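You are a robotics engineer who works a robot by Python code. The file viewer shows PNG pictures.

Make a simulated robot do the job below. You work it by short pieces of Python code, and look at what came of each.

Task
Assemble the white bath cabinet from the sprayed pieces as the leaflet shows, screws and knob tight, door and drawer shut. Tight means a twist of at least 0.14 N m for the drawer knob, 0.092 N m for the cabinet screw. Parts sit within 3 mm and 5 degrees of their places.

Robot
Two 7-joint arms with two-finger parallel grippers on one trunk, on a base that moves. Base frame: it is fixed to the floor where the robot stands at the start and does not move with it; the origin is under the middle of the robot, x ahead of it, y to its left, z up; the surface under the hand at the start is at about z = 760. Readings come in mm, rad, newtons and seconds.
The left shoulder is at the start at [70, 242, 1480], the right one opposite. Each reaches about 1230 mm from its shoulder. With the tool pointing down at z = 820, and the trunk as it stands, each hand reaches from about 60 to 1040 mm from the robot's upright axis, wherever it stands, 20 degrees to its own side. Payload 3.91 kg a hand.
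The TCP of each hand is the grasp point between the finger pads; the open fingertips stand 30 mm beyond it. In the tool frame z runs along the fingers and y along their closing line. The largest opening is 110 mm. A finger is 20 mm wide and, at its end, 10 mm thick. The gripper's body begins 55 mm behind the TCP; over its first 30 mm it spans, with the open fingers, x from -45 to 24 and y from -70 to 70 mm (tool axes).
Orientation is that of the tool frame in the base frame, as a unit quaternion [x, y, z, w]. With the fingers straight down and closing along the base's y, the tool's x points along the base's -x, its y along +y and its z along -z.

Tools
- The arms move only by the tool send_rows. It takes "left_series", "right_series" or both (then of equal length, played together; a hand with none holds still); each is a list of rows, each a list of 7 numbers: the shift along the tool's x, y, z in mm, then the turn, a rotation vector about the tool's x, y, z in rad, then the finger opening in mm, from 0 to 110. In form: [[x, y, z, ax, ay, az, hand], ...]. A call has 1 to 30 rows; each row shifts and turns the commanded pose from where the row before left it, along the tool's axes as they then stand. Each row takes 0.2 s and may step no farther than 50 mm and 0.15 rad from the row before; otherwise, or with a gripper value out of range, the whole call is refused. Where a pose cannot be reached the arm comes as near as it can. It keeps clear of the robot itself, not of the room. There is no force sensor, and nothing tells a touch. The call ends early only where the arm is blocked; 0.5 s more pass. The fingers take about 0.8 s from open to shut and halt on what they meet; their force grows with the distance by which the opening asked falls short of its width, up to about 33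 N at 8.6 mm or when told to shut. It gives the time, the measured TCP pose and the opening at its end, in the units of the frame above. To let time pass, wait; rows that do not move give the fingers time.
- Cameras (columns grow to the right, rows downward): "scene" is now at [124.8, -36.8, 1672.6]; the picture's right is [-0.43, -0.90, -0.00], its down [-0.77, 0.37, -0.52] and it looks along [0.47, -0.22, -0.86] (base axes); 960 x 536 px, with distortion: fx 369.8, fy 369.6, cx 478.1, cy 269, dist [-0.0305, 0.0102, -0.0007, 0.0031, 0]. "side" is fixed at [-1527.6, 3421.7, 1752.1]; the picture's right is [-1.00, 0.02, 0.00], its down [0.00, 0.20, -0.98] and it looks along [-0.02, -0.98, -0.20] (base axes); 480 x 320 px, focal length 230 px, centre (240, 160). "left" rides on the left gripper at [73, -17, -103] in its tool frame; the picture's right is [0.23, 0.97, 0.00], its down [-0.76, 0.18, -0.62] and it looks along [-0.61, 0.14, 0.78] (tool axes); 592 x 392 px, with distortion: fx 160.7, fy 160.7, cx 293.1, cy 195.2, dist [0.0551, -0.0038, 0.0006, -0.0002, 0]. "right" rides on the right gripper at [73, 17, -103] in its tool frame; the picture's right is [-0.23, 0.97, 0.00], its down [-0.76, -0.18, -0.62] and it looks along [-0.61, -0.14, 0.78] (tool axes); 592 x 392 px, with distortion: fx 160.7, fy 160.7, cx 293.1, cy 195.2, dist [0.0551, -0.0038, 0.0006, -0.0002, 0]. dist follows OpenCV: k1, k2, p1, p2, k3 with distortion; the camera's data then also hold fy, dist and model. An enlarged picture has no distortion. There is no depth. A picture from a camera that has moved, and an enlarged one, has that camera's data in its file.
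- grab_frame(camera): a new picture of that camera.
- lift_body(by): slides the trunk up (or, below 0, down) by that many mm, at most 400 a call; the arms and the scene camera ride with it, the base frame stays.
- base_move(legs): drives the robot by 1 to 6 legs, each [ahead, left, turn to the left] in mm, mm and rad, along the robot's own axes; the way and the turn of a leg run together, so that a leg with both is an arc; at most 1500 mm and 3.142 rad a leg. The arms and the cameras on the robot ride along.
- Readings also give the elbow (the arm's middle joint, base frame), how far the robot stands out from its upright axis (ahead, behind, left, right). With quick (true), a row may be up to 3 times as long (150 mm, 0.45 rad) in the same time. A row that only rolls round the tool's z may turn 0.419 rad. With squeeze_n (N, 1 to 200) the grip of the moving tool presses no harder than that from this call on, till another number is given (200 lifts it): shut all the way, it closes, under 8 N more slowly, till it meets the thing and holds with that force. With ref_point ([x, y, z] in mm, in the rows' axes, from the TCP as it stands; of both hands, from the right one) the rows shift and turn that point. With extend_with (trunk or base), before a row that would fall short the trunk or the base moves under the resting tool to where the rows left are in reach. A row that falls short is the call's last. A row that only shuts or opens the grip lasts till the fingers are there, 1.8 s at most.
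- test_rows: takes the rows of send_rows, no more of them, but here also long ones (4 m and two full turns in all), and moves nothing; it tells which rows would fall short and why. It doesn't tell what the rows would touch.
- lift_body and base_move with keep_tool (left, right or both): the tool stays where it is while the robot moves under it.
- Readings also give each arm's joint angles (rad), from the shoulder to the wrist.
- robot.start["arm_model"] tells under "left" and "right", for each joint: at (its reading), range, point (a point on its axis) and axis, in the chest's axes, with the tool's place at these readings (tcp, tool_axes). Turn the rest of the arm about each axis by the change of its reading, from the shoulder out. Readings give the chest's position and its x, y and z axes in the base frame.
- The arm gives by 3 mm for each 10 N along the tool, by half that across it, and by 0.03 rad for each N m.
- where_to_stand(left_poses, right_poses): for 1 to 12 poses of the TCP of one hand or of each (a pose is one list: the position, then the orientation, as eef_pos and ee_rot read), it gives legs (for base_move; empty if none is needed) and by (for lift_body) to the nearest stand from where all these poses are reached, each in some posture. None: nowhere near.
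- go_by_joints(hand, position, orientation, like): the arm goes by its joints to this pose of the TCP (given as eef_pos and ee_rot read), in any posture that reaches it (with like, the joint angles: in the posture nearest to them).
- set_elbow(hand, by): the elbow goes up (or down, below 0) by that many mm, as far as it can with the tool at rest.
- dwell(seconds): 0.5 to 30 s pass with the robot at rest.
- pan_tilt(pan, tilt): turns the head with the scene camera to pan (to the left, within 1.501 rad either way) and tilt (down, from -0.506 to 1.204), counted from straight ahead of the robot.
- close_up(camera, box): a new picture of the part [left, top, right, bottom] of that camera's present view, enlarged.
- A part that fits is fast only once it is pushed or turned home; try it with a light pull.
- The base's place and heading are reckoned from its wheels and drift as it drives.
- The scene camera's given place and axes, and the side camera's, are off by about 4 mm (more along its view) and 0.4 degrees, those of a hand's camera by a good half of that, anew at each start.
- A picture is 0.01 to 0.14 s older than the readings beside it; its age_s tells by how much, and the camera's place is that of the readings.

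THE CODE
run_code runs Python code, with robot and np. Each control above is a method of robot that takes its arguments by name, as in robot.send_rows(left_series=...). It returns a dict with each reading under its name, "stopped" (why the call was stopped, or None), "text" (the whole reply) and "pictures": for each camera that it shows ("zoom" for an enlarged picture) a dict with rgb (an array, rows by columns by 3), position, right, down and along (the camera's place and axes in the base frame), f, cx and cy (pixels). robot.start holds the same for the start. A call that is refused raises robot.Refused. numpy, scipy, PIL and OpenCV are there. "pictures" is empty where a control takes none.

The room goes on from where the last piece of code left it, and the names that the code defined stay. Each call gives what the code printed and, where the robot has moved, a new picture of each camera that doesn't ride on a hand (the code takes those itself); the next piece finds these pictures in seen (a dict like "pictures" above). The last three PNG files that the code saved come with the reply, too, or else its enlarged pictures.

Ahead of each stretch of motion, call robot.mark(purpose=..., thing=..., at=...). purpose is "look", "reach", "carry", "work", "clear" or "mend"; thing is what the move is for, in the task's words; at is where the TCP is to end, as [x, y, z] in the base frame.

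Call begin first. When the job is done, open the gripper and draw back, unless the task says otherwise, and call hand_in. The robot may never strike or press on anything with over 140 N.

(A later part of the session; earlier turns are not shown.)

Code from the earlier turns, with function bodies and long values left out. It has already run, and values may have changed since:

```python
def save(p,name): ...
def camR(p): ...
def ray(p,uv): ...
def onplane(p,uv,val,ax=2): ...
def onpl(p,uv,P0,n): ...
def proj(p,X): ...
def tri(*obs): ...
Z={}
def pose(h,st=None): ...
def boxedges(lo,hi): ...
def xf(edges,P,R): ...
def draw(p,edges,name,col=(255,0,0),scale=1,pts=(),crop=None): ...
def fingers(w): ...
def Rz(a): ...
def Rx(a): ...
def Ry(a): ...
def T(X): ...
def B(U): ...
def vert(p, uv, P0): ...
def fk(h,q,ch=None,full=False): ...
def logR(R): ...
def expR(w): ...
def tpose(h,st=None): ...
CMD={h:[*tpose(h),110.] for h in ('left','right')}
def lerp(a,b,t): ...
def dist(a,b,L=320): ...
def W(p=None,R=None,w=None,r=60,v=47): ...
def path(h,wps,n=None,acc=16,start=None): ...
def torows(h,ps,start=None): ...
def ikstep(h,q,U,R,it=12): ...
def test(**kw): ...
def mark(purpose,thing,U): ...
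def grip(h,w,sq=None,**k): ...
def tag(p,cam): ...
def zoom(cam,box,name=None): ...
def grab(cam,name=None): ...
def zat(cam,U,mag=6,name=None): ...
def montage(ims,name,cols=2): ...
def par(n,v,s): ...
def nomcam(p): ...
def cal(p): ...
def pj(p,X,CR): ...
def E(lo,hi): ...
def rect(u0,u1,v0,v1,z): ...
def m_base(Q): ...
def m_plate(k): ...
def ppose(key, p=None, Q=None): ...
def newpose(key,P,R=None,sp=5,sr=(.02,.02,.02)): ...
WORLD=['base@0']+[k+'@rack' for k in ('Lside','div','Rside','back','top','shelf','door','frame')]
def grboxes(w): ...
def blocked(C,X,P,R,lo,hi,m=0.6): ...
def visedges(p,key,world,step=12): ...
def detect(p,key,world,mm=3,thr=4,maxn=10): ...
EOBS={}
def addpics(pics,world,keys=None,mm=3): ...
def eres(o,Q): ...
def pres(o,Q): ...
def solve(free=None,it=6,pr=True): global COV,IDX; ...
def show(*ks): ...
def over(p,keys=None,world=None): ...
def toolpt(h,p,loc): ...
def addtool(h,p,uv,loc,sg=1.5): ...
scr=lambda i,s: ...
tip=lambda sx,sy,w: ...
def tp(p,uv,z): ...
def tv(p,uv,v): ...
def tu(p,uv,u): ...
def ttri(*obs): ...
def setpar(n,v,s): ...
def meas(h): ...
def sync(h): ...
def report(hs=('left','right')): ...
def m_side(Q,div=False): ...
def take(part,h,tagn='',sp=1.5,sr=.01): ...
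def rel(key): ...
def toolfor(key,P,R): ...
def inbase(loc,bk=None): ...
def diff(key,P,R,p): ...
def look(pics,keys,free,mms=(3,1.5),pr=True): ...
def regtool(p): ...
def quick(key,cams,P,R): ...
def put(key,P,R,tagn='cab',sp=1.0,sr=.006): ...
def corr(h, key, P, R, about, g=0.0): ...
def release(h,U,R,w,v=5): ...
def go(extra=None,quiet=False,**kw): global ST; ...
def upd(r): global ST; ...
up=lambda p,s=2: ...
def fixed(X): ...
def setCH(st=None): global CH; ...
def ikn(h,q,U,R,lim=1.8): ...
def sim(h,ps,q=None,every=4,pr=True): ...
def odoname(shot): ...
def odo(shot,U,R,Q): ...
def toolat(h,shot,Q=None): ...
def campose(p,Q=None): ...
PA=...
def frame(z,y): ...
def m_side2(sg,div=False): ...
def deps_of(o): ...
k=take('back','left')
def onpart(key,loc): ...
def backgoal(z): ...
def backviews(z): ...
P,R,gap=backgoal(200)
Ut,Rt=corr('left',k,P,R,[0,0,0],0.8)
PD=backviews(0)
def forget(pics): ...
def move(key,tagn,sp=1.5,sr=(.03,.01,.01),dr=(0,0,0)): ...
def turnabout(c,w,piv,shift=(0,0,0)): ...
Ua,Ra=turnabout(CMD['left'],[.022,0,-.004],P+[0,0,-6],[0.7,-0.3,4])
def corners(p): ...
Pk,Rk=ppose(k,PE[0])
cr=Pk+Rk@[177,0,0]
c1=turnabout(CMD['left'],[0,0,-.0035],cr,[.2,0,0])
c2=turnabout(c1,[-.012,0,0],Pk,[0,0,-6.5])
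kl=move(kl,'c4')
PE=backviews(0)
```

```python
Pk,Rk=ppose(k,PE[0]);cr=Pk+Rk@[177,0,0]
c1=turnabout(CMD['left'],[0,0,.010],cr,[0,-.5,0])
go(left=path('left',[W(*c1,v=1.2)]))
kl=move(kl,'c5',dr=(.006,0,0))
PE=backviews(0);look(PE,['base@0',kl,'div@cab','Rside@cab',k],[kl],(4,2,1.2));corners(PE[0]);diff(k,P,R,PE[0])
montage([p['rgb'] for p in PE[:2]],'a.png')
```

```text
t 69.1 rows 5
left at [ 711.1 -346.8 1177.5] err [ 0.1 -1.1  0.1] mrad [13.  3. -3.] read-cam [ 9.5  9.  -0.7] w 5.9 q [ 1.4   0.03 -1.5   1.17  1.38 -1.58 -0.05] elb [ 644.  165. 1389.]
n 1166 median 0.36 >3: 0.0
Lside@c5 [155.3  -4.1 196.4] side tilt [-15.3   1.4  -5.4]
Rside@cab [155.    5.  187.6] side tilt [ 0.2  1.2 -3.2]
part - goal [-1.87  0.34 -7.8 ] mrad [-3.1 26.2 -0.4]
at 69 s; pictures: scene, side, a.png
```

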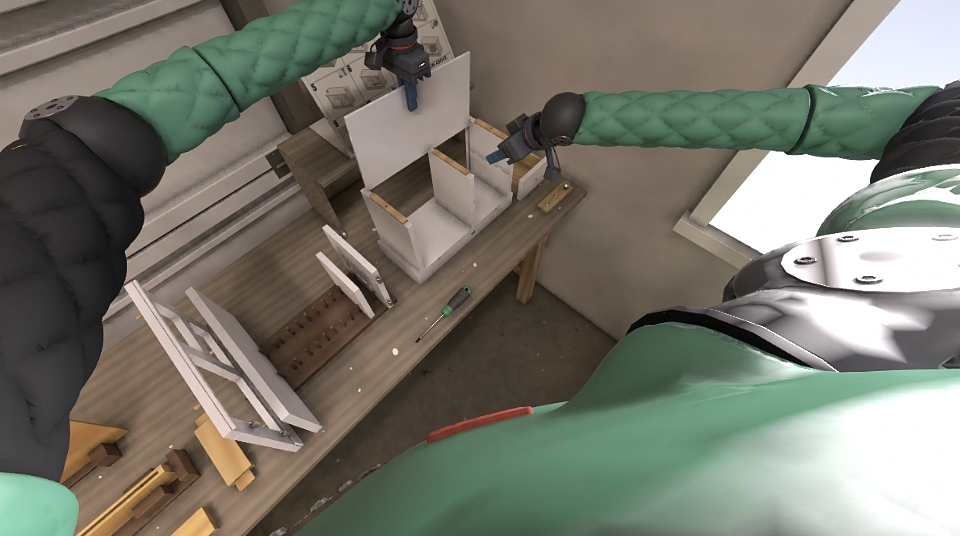

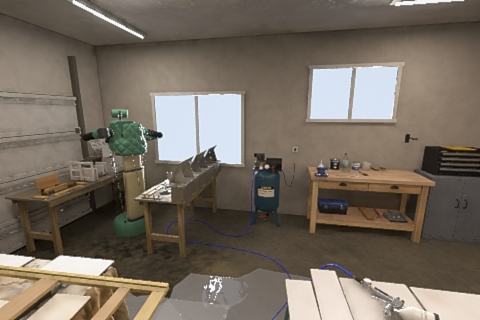

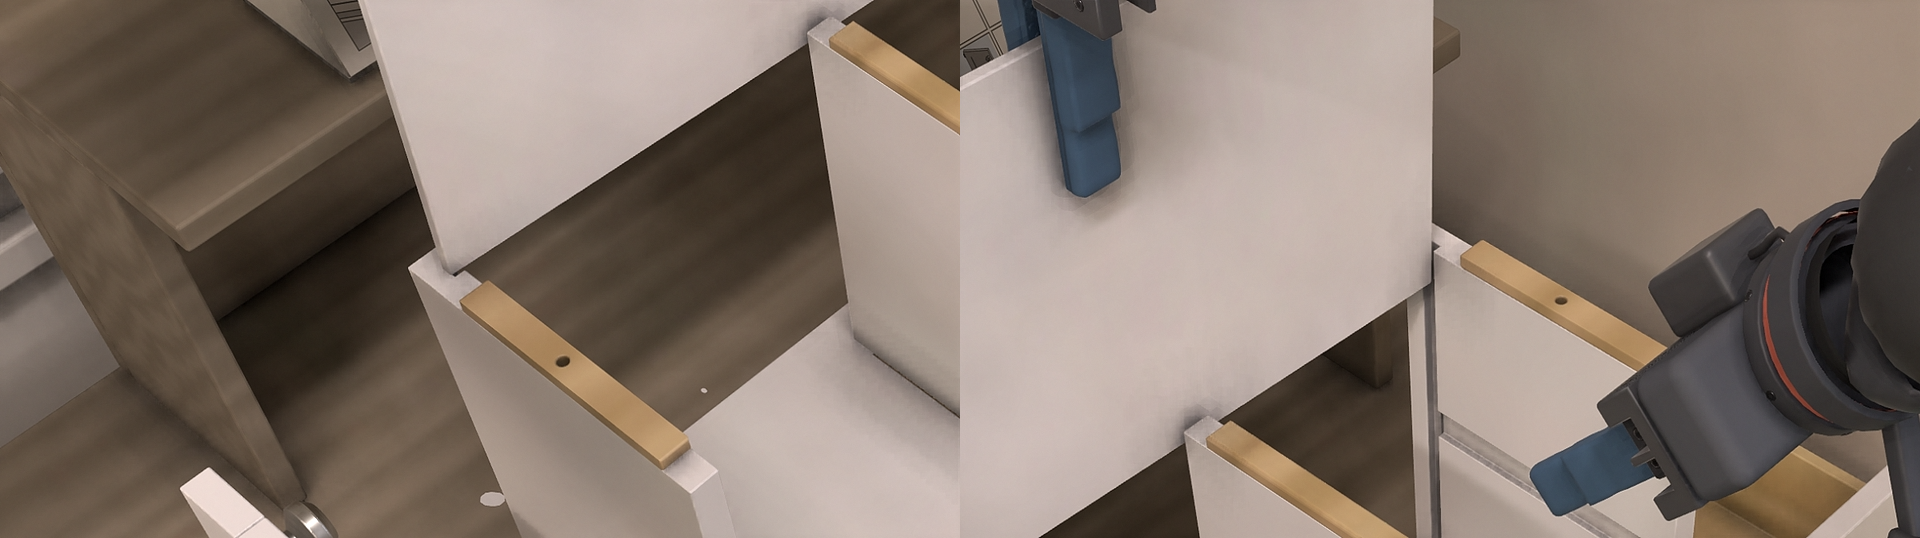

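```python
Pk,Rk=ppose(k,PE[0]);print(CMD['left'][0],Ut,logR(CMD['left'][1]@Rt.T)*1000)
c1=turnabout(CMD['left'],[-.012,0,-.002],Pk,[0,0,-10])
mark('work','back panel',Ut+[0,0,-200])
go(left=path('left',[W(*c1,v=3)]))
kl=move(kl,'c6',dr=(.006,0,0))
PE=backviews(0);look(PE,['base@0',kl,'div@cab','Rside@cab',k],[kl],(4,2,1.2));corners(PE[0]);diff(k,P,R,PE[0])
montage([p['rgb'] for p in PE[:2]],'a.png')
```

```text
[ 710.99 -345.71 1177.45] [ 711.25 -343.16 1185.82] [10.   -0.03  2.5 ]
t 70.4 rows 5
left at [ 710.3 -343.9 1168.4] err [-0.7 -0.3  1.1] mrad [-4.  2.  0.] read-cam [ 8.3  8.5 -0.4] w 5.9 q [ 1.39  0.04 -1.51  1.2   1.38 -1.54 -0.04] elb [ 648.  170. 1384.]
n 992 median 0.49 >3: 0.02
Lside@c6 [152.   -8.2 188. ] side tilt [-12.5  12.4   4.8]
Rside@cab [153.9   2.  184.2] side tilt [ 0.2  1.2 -3.2]
part - goal [  1.06  -0.84 -16.38] mrad [-2.7 -2.7  0.4]
at 70 s; pictures: scene, side, a.png
```

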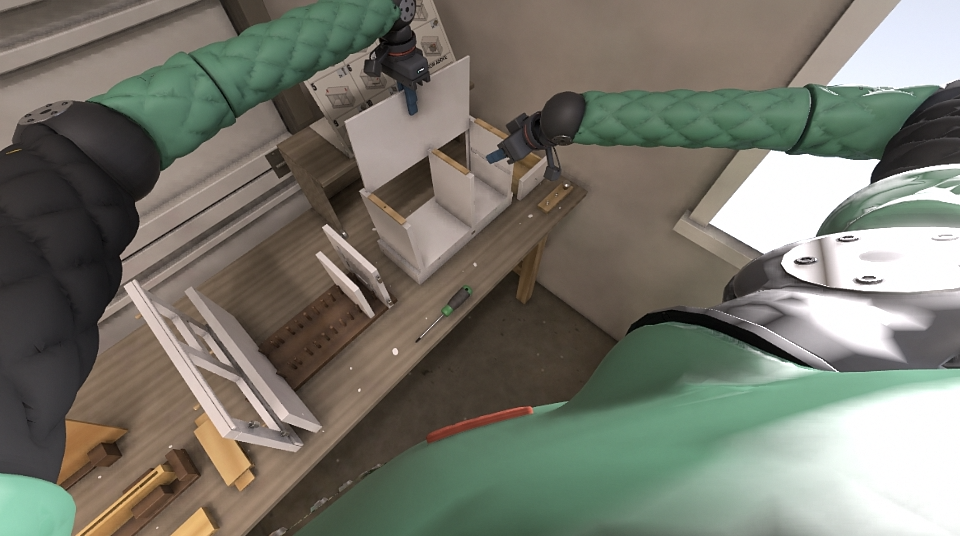

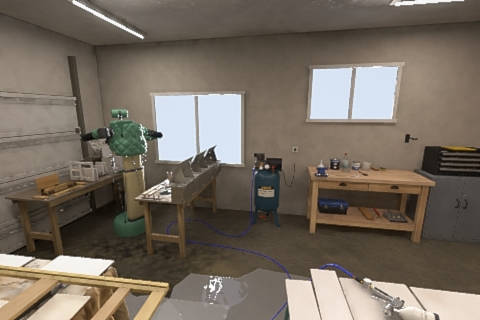

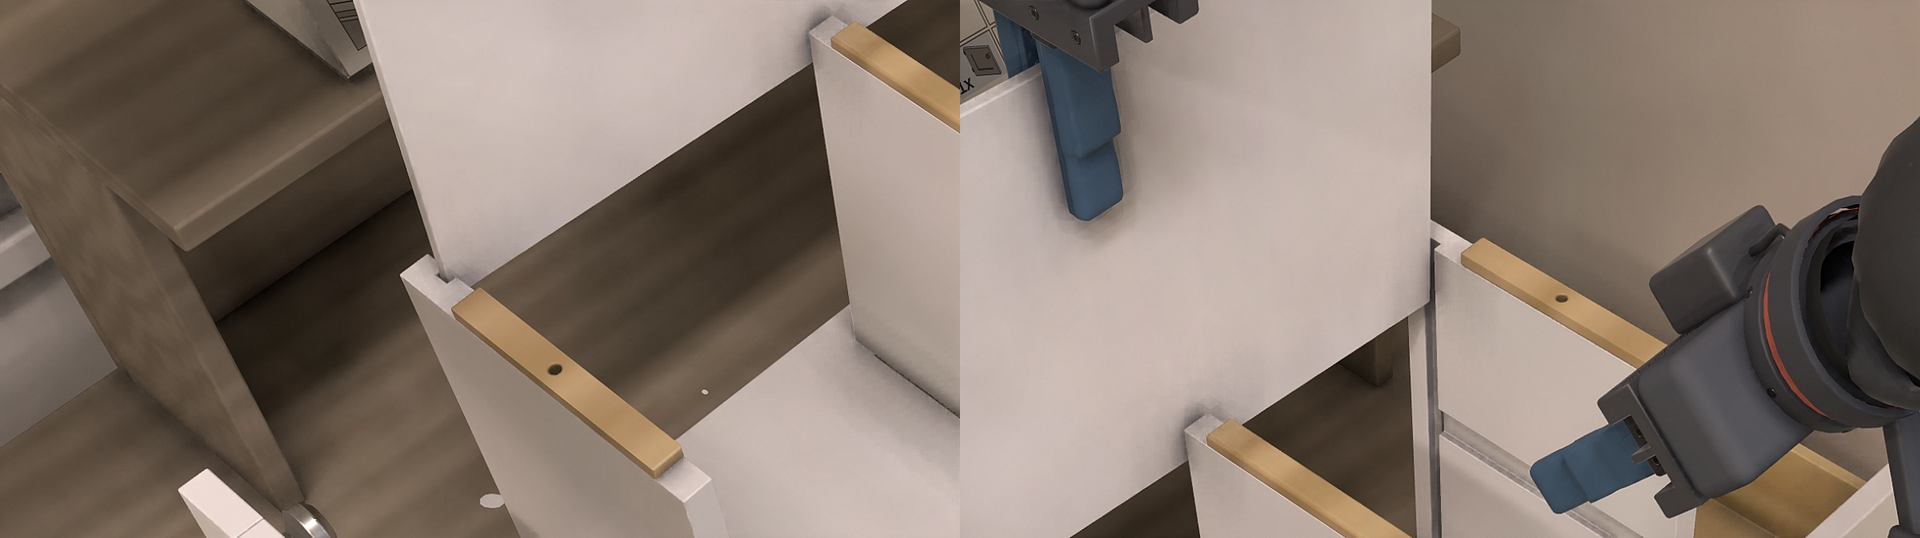

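```python
forget(PE);P_,R_=inbase([0,180,0.8]);newpose(kl,P_,Rx(-.034)@R_,sp=1.0,sr=(.03,.005,.005))
look(PE,['base@0',kl,'div@cab','Rside@cab',k],[kl],(3,2,1.2));corners(PE[0]);diff(k,P,R,PE[0]);show(kl)
draw(PE[0],[],'a.png',scale=7,crop=(385,220,505,320));montage([over(PE[0]),over(PE[3])],'b.png')
q=zat('right',[705,-178,1005],6);draw(q,[],'c.png',scale=2)
```

```text
n 1085 median 0.36 >3: 0.02
Lside@c6 [154.5 -10.8 182.6] side tilt [-37.3   0.8  -4.2]
Rside@cab [153.9   2.  184.2] side tilt [ 0.2  1.2 -3.2]
part - goal [  1.1   -0.87 -16.36] mrad [-2.6 -2.7  0.4]
Lside@c6 [ 556.5 -177.8  811.8   -3.2    1.1   -0.6] +- [0.4 0.5 0.3 2.1 2.1 2. ]
at 70 s; pictures: a.png, b.png, c.png
```

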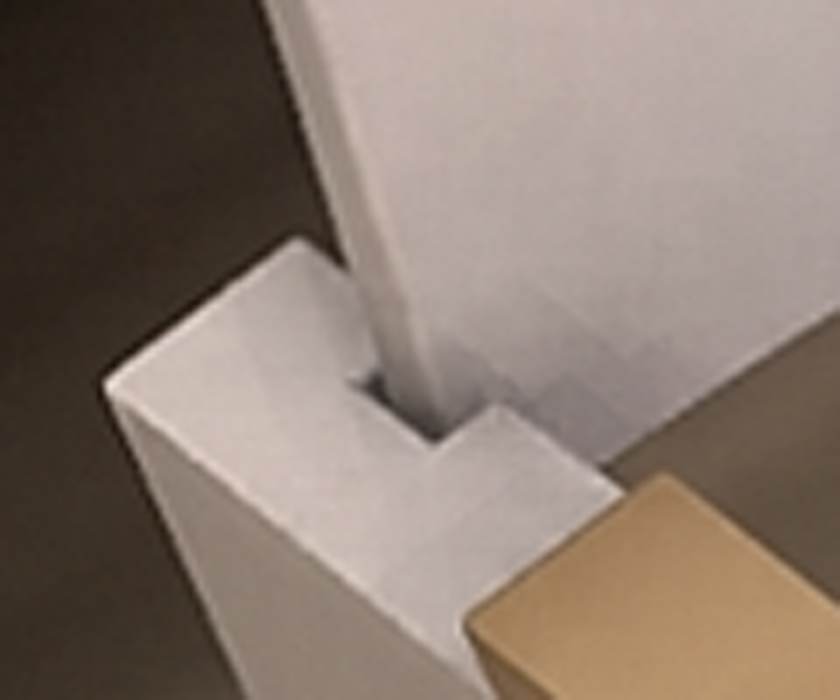

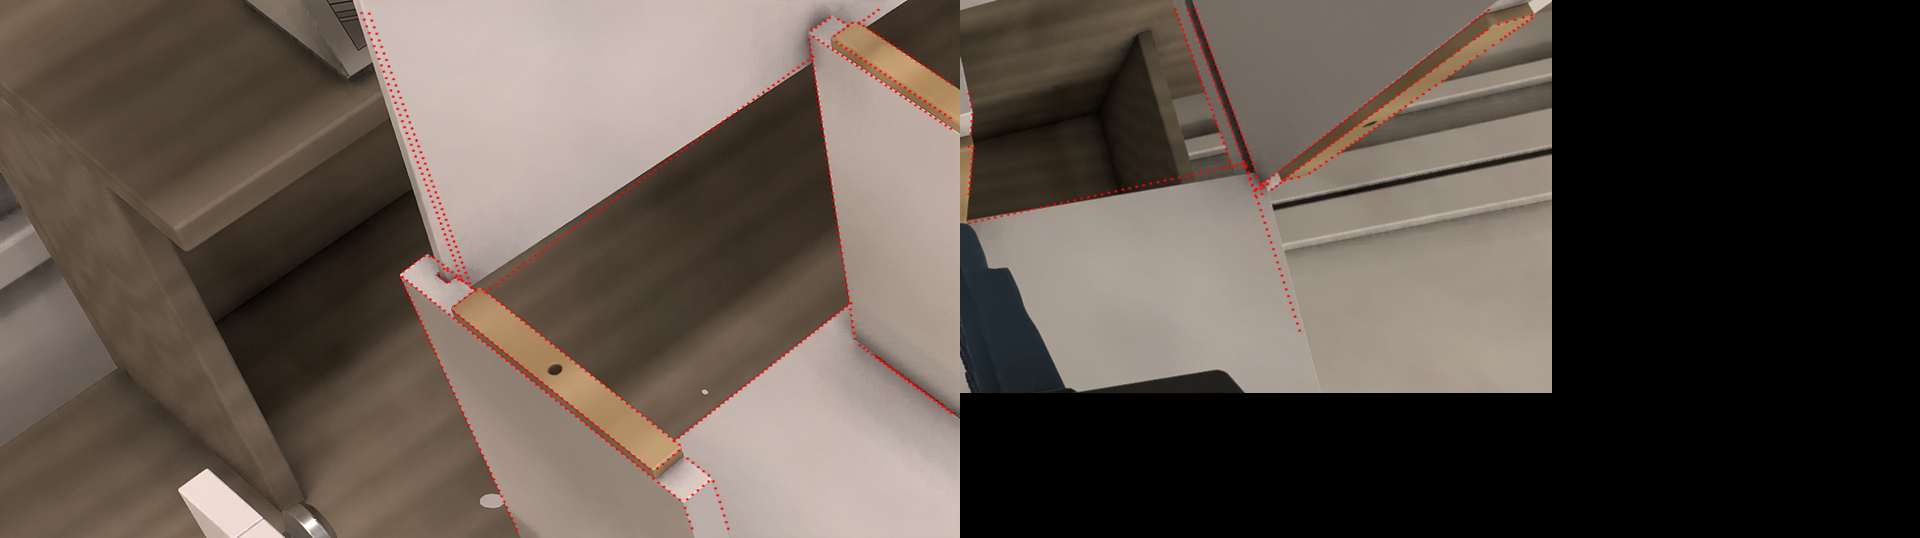

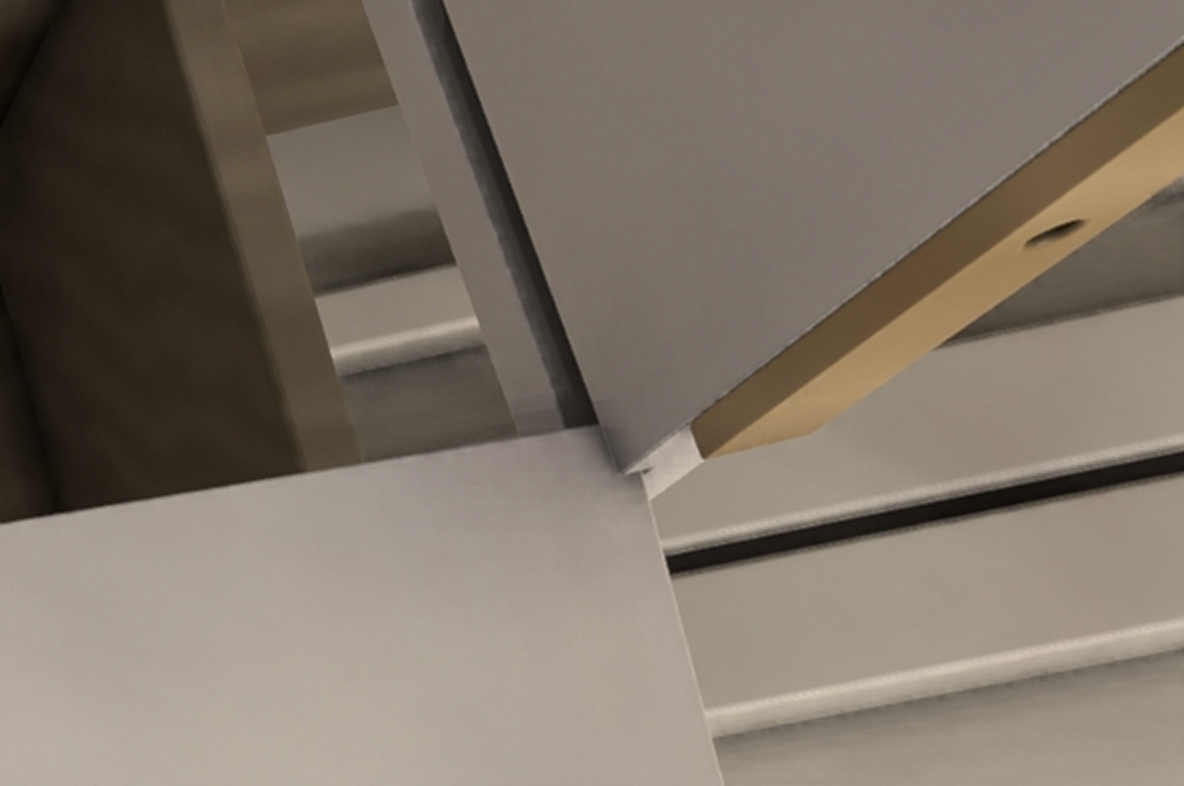

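```python
def reslip(key,tagn,dw=(0,0,0),sp=1.5,sr=(.003,.04,.003),piv=(0,0,10)):
    p,r=rel(key);E_=expR(np.array(dw,float));piv=np.array(piv,float);nk=key.split('@')[0]+'@'+('left' if '@left' in key else 'right')+tagn
    newpose(nk,piv+E_@(p-piv),E_@r,sp=sp,sr=sr);WORLD[WORLD.index(key)]=nk;return nk
forget(PE);k=reslip(k,'2',(0,.035,0),sp=np.array([3,.3,2]))
PE+=[q,zat('scene',[712,-350,1150],5)]
look(PE,['base@0',kl,'div@cab','Rside@cab',k],[kl,k],(4,3,2,1.2));corners(PE[0]);diff(k,P,R,PE[0]);show(k)
montage([over(PE[0]),over(PE[1]),over(PE[-1]),over(PE[3])],'b.png')
```

```text
n 1401 median 0.29 >3: 0.0
Lside@c6 [154.9  -2.3 190.3] side tilt [-37.3   0.8  -3.8]
Rside@cab [153.7  11.1 173.8] side tilt [ 0.2  1.2 -3.2]
part - goal [ -7.85  -0.87 -17.78] mrad [-2.8 48.  -1.1]
back@left2 [ -5.4   0.3 175.3   0.2  15.8   1.4] +- [0.3 0.2 0.5 1.  1.3 1.2]
at 70 s; pictures: b.png
```

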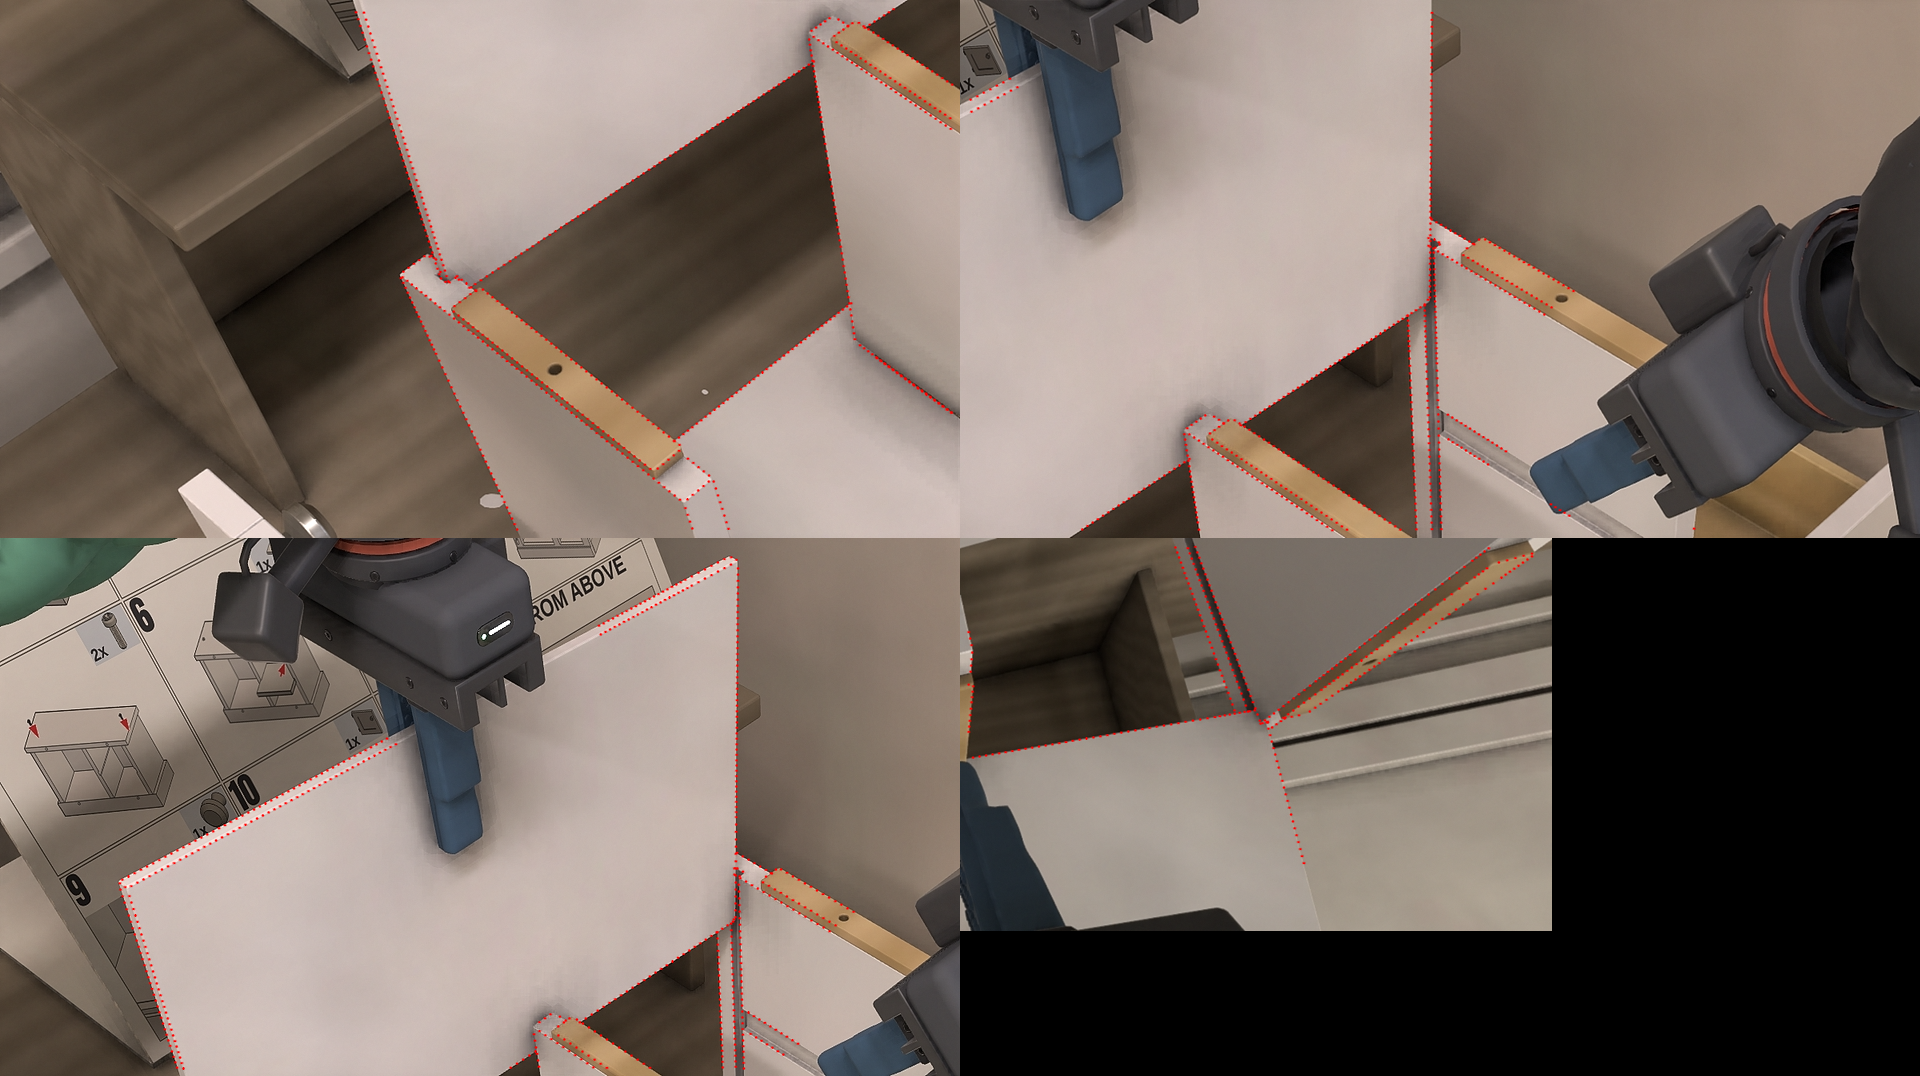

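```python
Pg=P+[0.2,0,-20]
Ua,Ra=corr('left',k,Pg,R,[0,0,0],1.0);print(Ua-CMD['left'][0],logR(Ra@CMD['left'][1].T)*1000)
mark('mend','back panel',Ua)
go(left=path('left',[W(Ua,Ra,v=3.5)]))
P_,R_=inbase([0,180,0.8]);WORLD[WORLD.index(kl)]='Lside@c7';kl='Lside@c7';newpose(kl,P_,R_,sp=1.0,sr=(.03,.005,.005));kr=move('Rside@cab','c2',sp=1,sr=(.03,.005,.005));k=reslip(k,'3',sp=np.array([2,.3,1]),sr=(.003,.01,.003))
def backviews2(): return backviews(0)+[zat('scene',[712,-350,1100],5)]
PE=backviews2();look(PE,['base@0',kl,'div@cab',kr,k],[kl,kr,k],(4,3,2,1.2));corners(PE[0]);diff(k,P,R,PE[0]);show(k)
montage([over(PE[0]),over(PE[1])],'a.png')
```

```text
[ 0.57  0.54 -2.74] [-47.97  -2.59   1.12]
t 72.0 rows 6
left at [ 711.3 -344.  1164.5] err [-0.1 -0.7 -1.7] mrad [6. 3. 3.] read-cam [ 8.8  9.6 -0.8] w 5.9 q [ 1.38  0.06 -1.5   1.22  1.37 -1.5  -0.04] elb [ 648.  183. 1378.]
n 1437 median 0.31 >3: 0.0
Lside@c7 [154.8  -2.4 179.3] side tilt [-1.7  0.8 -3.6]
Rside@c2 [154.9   3.8 177.3] side tilt [ 0.8  1.8 -5.4]
part - goal [ -0.9   -0.28 -21.49] mrad [-2.8  5.5  2.2]
back@left3 [ -5.5   0.3 175.   -0.4   0.    0.3] +- [0.3 0.2 0.4 1.  1.6 1.2]
at 72 s; pictures: scene, side, a.png
```

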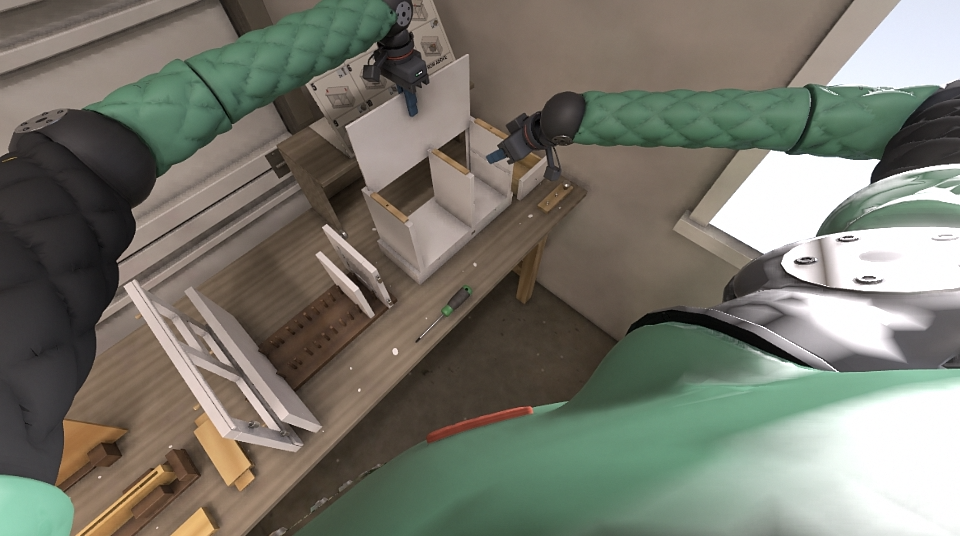

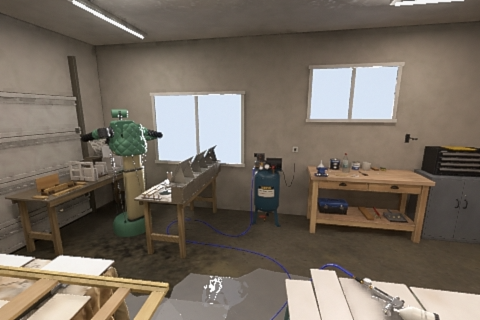

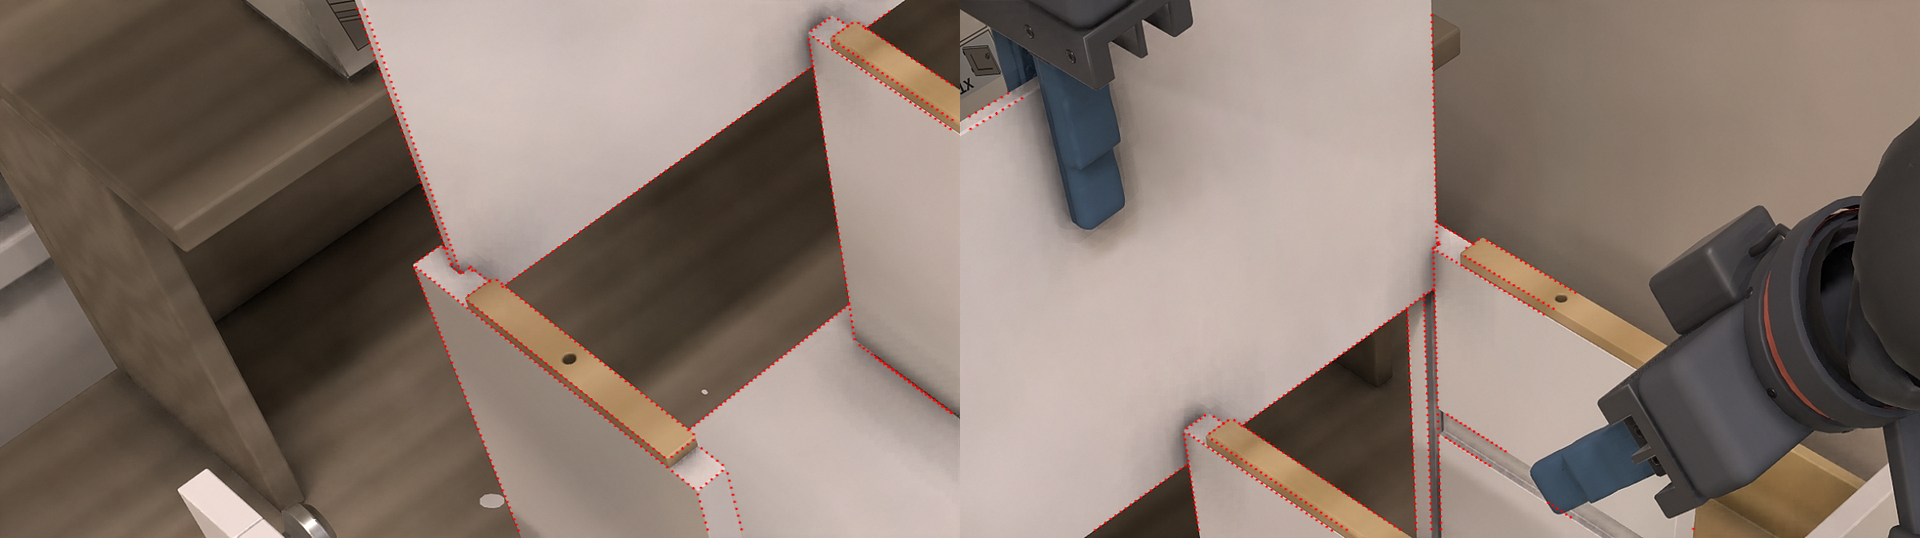

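```python
Pb,Rb,_=backgoal(0);Pm=Pb+[0,0,75]
Ua,Ra=corr('left',k,Pm,Rb,[0,0,60],0.7);print(Ua-CMD['left'][0],logR(Ra@CMD['left'][1].T)*1000)
mark('work','back panel',Ua+[0,0,-75])
go(left=path('left',[W(Ua,Ra,v=10)],acc=5))
kl=move(kl,'c8',sp=1,sr=(.03,.005,.005));kr=move(kr,'c3',sp=1,sr=(.03,.005,.005));k=reslip(k,'4',sp=np.array([2,.3,1]),sr=(.003,.01,.003))
PE=backviews2();look(PE,['base@0',kl,'div@cab',kr,k],[kl,kr,k],(4,3,2,1.2));corners(PE[0]);diff(k,Pb,Rb,PE[0]);show(k)
montage([over(PE[0]),over(PE[1])],'a.png')
```

```text
[  -0.22   -0.2  -103.56] [-3.89 -1.95 -1.9 ]
t 75.0 rows 13
left at [ 710.9 -343.9 1061.7] err [-0.3 -0.4  0.9] mrad [ 2. -0.  2.] read-cam [ 8.8  8.8 -0.3] w 5.9 q [ 1.27  0.04 -1.54  1.14  1.29 -1.4  -0.08] elb [ 632.  174. 1324.]
n 1253 median 0.31 >3: 0.0
Lside@c8 [155.   -2.9  76.2] side tilt [ 1.3  1.1 -2.7]
Rside@c3 [155.2   3.1  74.6] side tilt [-0.2  0.9 -7.3]
part - goal [-0.44 -0.07 75.67] mrad [-0.8  3.1  2. ]
back@left4 [ -5.7   0.1 174.7   0.5  -0.    0.1] +- [0.3 0.2 0.4 1.  1.4 1.3]
at 75 s; pictures: scene, side, a.png
```

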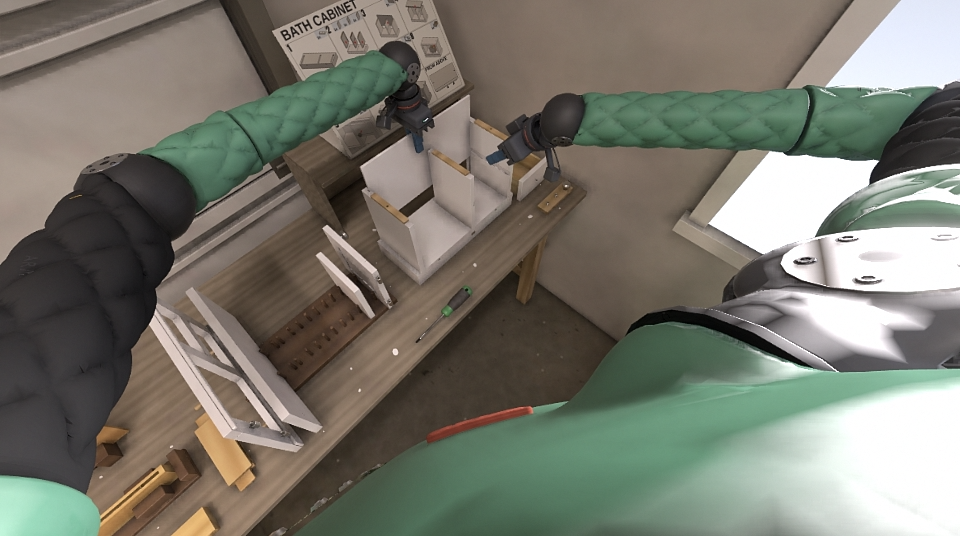

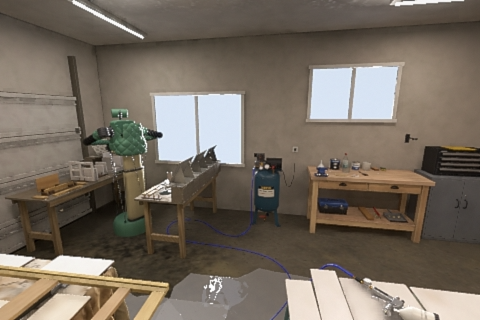

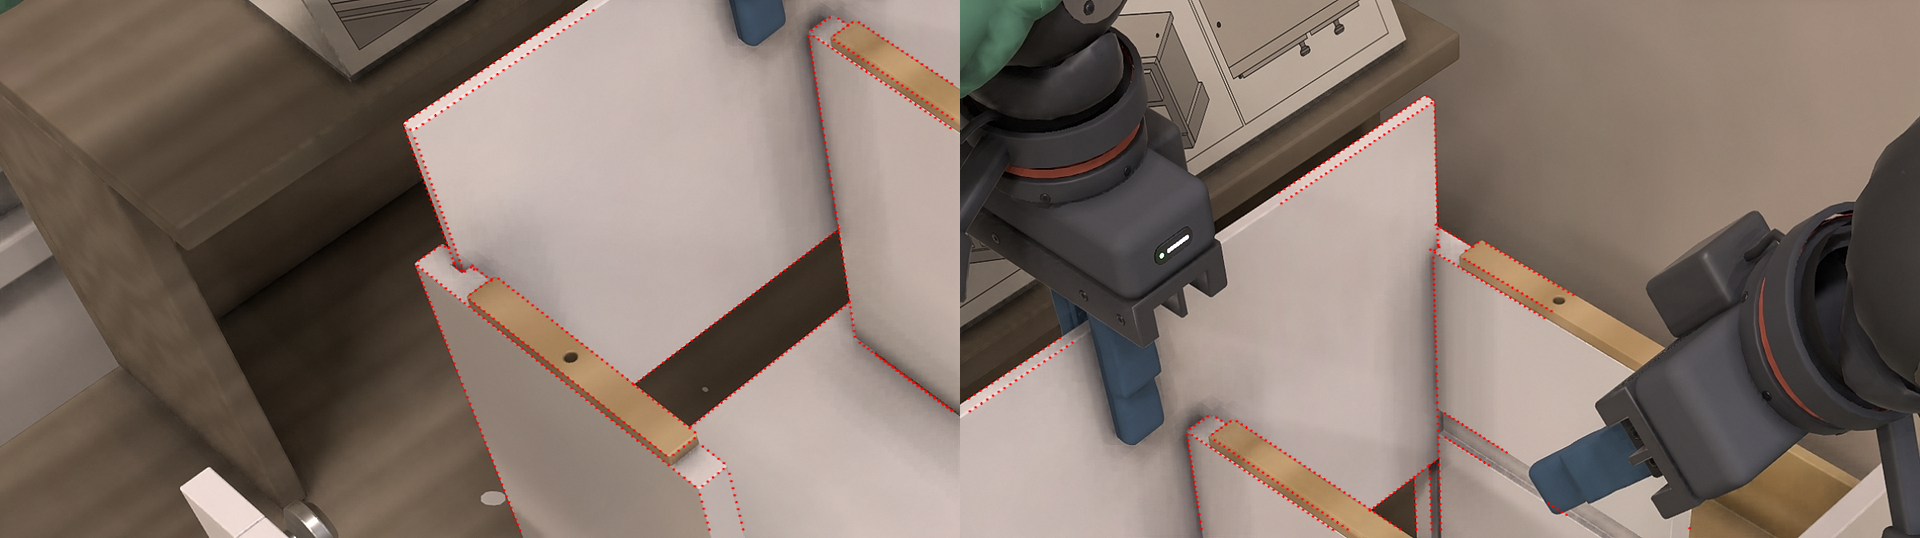

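```python
Pb,Rb,_=backgoal(0) if 0 else (Pb,Rb,0)
Ua,Ra=corr('left',k,Pb+[0,0,-2.5],Rb,[0,0,100],0.5);print(Ua-CMD['left'][0],logR(Ra@CMD['left'][1].T)*1000)
go(left=path('left',[W(Ua+[0,0,10],Ra,r=5,v=12),W(Ua,Ra,v=5)],acc=5))
grip('left',26)
kb=put(k,Pb,Rb,sp=1.5)
kl=move(kl,'c9',sp=1,sr=(.03,.005,.005));kr=move(kr,'c4',sp=1,sr=(.03,.005,.005))
PE=backviews(0)[:5];look(PE,['base@0',kl,'div@cab',kr,kb],[kl,kr,kb],(3,2,1.2));show(kl,kr,kb);diff(kb,Pb,Rb,PE[0])
montage([over(PE[0]),over(PE[1])],'a.png')
g1=zat('scene',[600,260,800],6,'b.png');g2=zat('scene',[690,-345,1090],6,'c.png')
```

```text
[ -0.03  -0.01 -78.2 ] [-1.55 -0.39 -0.98]
t 77.1 rows 10
left at [ 711.  -343.6  986.1] err [-0.2 -0.3  3.1] mrad [-1. -1.  2.] read-cam [8.3 9.1 0. ] w 5.9 q [ 1.21  0.01 -1.57  1.05  1.25 -1.33 -0.12] elb [ 614.  165. 1288.]
t 78.0 rows 1
left at [ 710.3 -342.9  983.5] err [-0.9  0.4  0.5] mrad [-1. -2.  0.] read-cam [8.8 9.  0.3] w 26.1 q [ 1.2   0.01 -1.58  1.05  1.25 -1.32 -0.12] elb [ 611.  164. 1285.]
n 689 median 0.32 >3: 0.0
Lside@c9 [ 556.6 -177.7  811.6   -1.1    0.1   -0.7] +- [0.5 0.6 0.3 2.7 2.2 2. ]
Rside@c4 [ 555.4 -537.2  812.2   -1.6    0.8   -1.5] +- [0.6 0.4 0.4 2.7 2.6 2.2]
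back@cab [ 710.5 -358.4  812.2   -1.9    0.1    1.1] +- [0.6 1.5 0.5 2.8 2.4 3.3]
part - goal [-0.   -0.63  0.81] mrad [-0.1 -1.9  1.1]
at 78 s; pictures: scene, side, a.png, b.png, c.png
```

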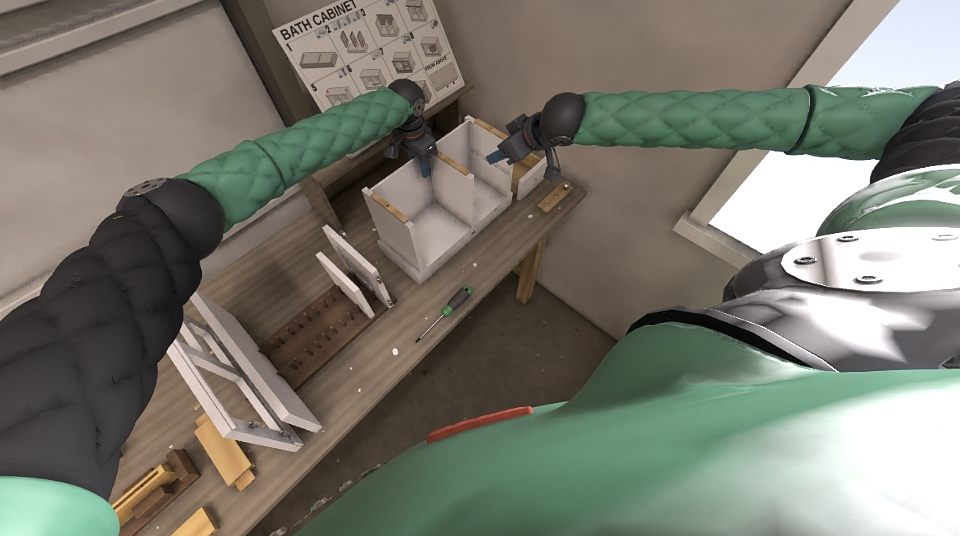

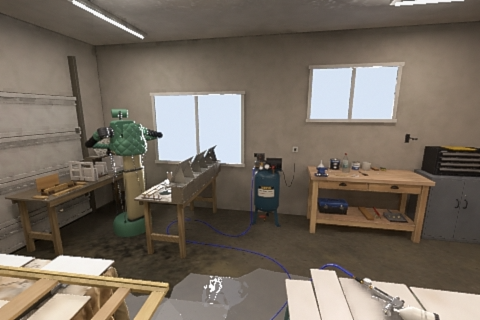

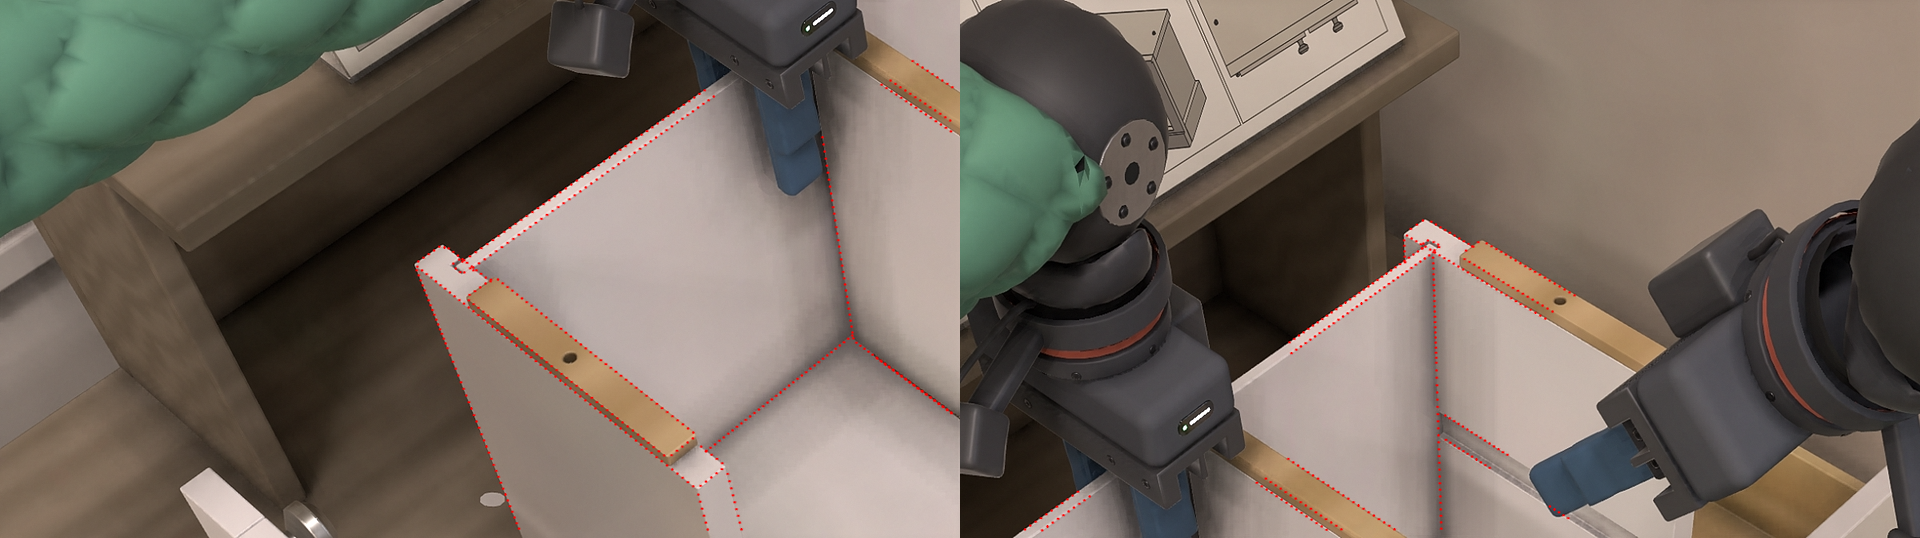

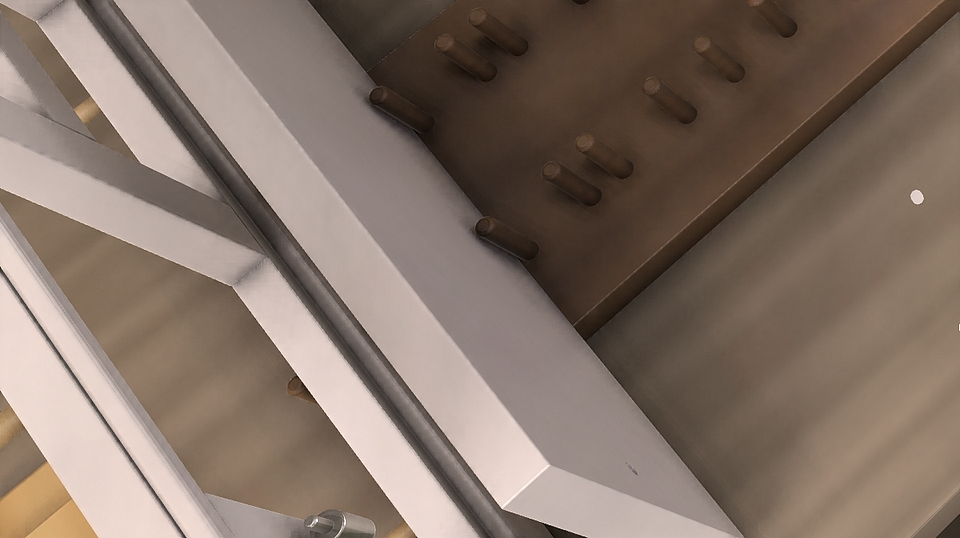

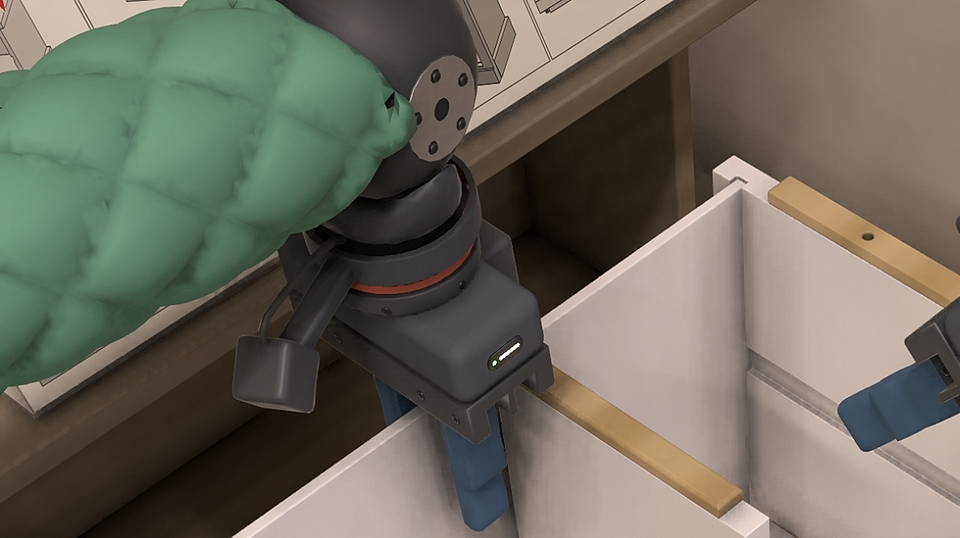

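```python
for b_,t_ in [((528,249),(485,226)),((592,195),(552,171)),((624,168),(585,144)),((424,122),(379,96))]:
    a=tp(g1,b_,775.7);print(a,tu(g1,t_,a[0]))
print('peg w',np.linalg.norm(tp(g1,(545,178),808)-tp(g1,(559,164),808)))
def intool(p,h,uv,ax,val):
    U,R=toolat(h,p['shot']);o,d=ray(cal(p),uv);o=(T(o)-U)@R;d=T(d)@R;return (o+d*(val-o[ax])/d[ax]).round(1)
print([intool(g2,'left',uv,2,-55) for uv in [(476,444),(554,388)]],[intool(g2,'left',uv,0,22.6) for uv in [(476,444),(469,411)]])
print([intool(Z['f11'],'right',uv,0,22.6) for uv in [(1000-592,523-393),(1127-592,666-393)]],[intool(Z['f1'],'left',uv,0,22.6) for uv in [(303,283),(606,195)]])
print('housing',[intool(Z['f1'],'left',uv,0,0) for uv in [(228,112),(262,190),(575,70),(588,130)]], 'flange',[intool(Z['f1'],'left',uv,0,0) for uv in [(274,55),(483,10)]])
s3,s4,s5=Z['s3'],Z['s4'],Z['s5']
print('trim',tp(s3,(203,250),1043),tp(s3,(176,250),1043),tp(s4,(303,62),1043),'frame top',onpart('frame@rack',[0,-8,270]),onpart('frame@rack',[0,8,270]))
print('trim2',ttri((s3,(203,251)),(PA[3],(1203-960,978-538))),ttri((s3,(119,261)),(PA[3],(1137-960,1025-538))))
print('pins',ttri((s3,(288,254)),(PA[3],(1270-960,955-538))),ttri((s3,(428,364)),(PA[3],(1426-960,997-538))))
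```

```text
[609.56 241.13 775.7 ] [609.56 241.6  812.43]
[609.17 210.49 775.7 ] [609.17 211.15 811.98]
[608.97 194.87 775.7 ] [608.97 195.87 811.71]
[689.71 240.89 775.7 ] [689.71 241.55 811.79]
peg w 7.114635823135713
[array([ 23.2, -55.7, -55. ]), array([-19.3, -58. , -55. ])] [array([ 22.6, -54.9, -54. ]), array([ 22.6, -55.2, -72.3])]
[array([ 22.6,  54.2, -54.7]), array([ 22.6,  54.2, -72.9])] [array([ 22.6,  54.9, -54.2]), array([ 22.6, -54.7, -54.6])]
housing [array([   0. ,   55.4, -105.3]), array([  0. ,  55.4, -76.3]), array([  0. , -59.2, -88.1]), array([  0. , -57.9, -65.6])] flange [array([   0. ,   34.6, -119.6]), array([  -0. ,  -34.9, -116.4])]
trim [ 447.79  294.9  1043.  ] [ 449.8   302.91 1043.  ] [ 846.76  294.21 1043.  ] frame top [ 648.69  302.12 1044.33] [ 648.75  318.12 1044.38]
trim2 (array([ 456. ,  303.1, 1026.3]), [0.1, 0.1]) (array([ 449.4,  318.7, 1044.4]), [0.2, 0.2])
pins (array([471. , 297.9, 979.6]), [0.4, 0.4]) (array([467.5, 295.2, 868. ]), [0.7, 0.7])
at 78 s; pictures: none, as the robot has not moved
```

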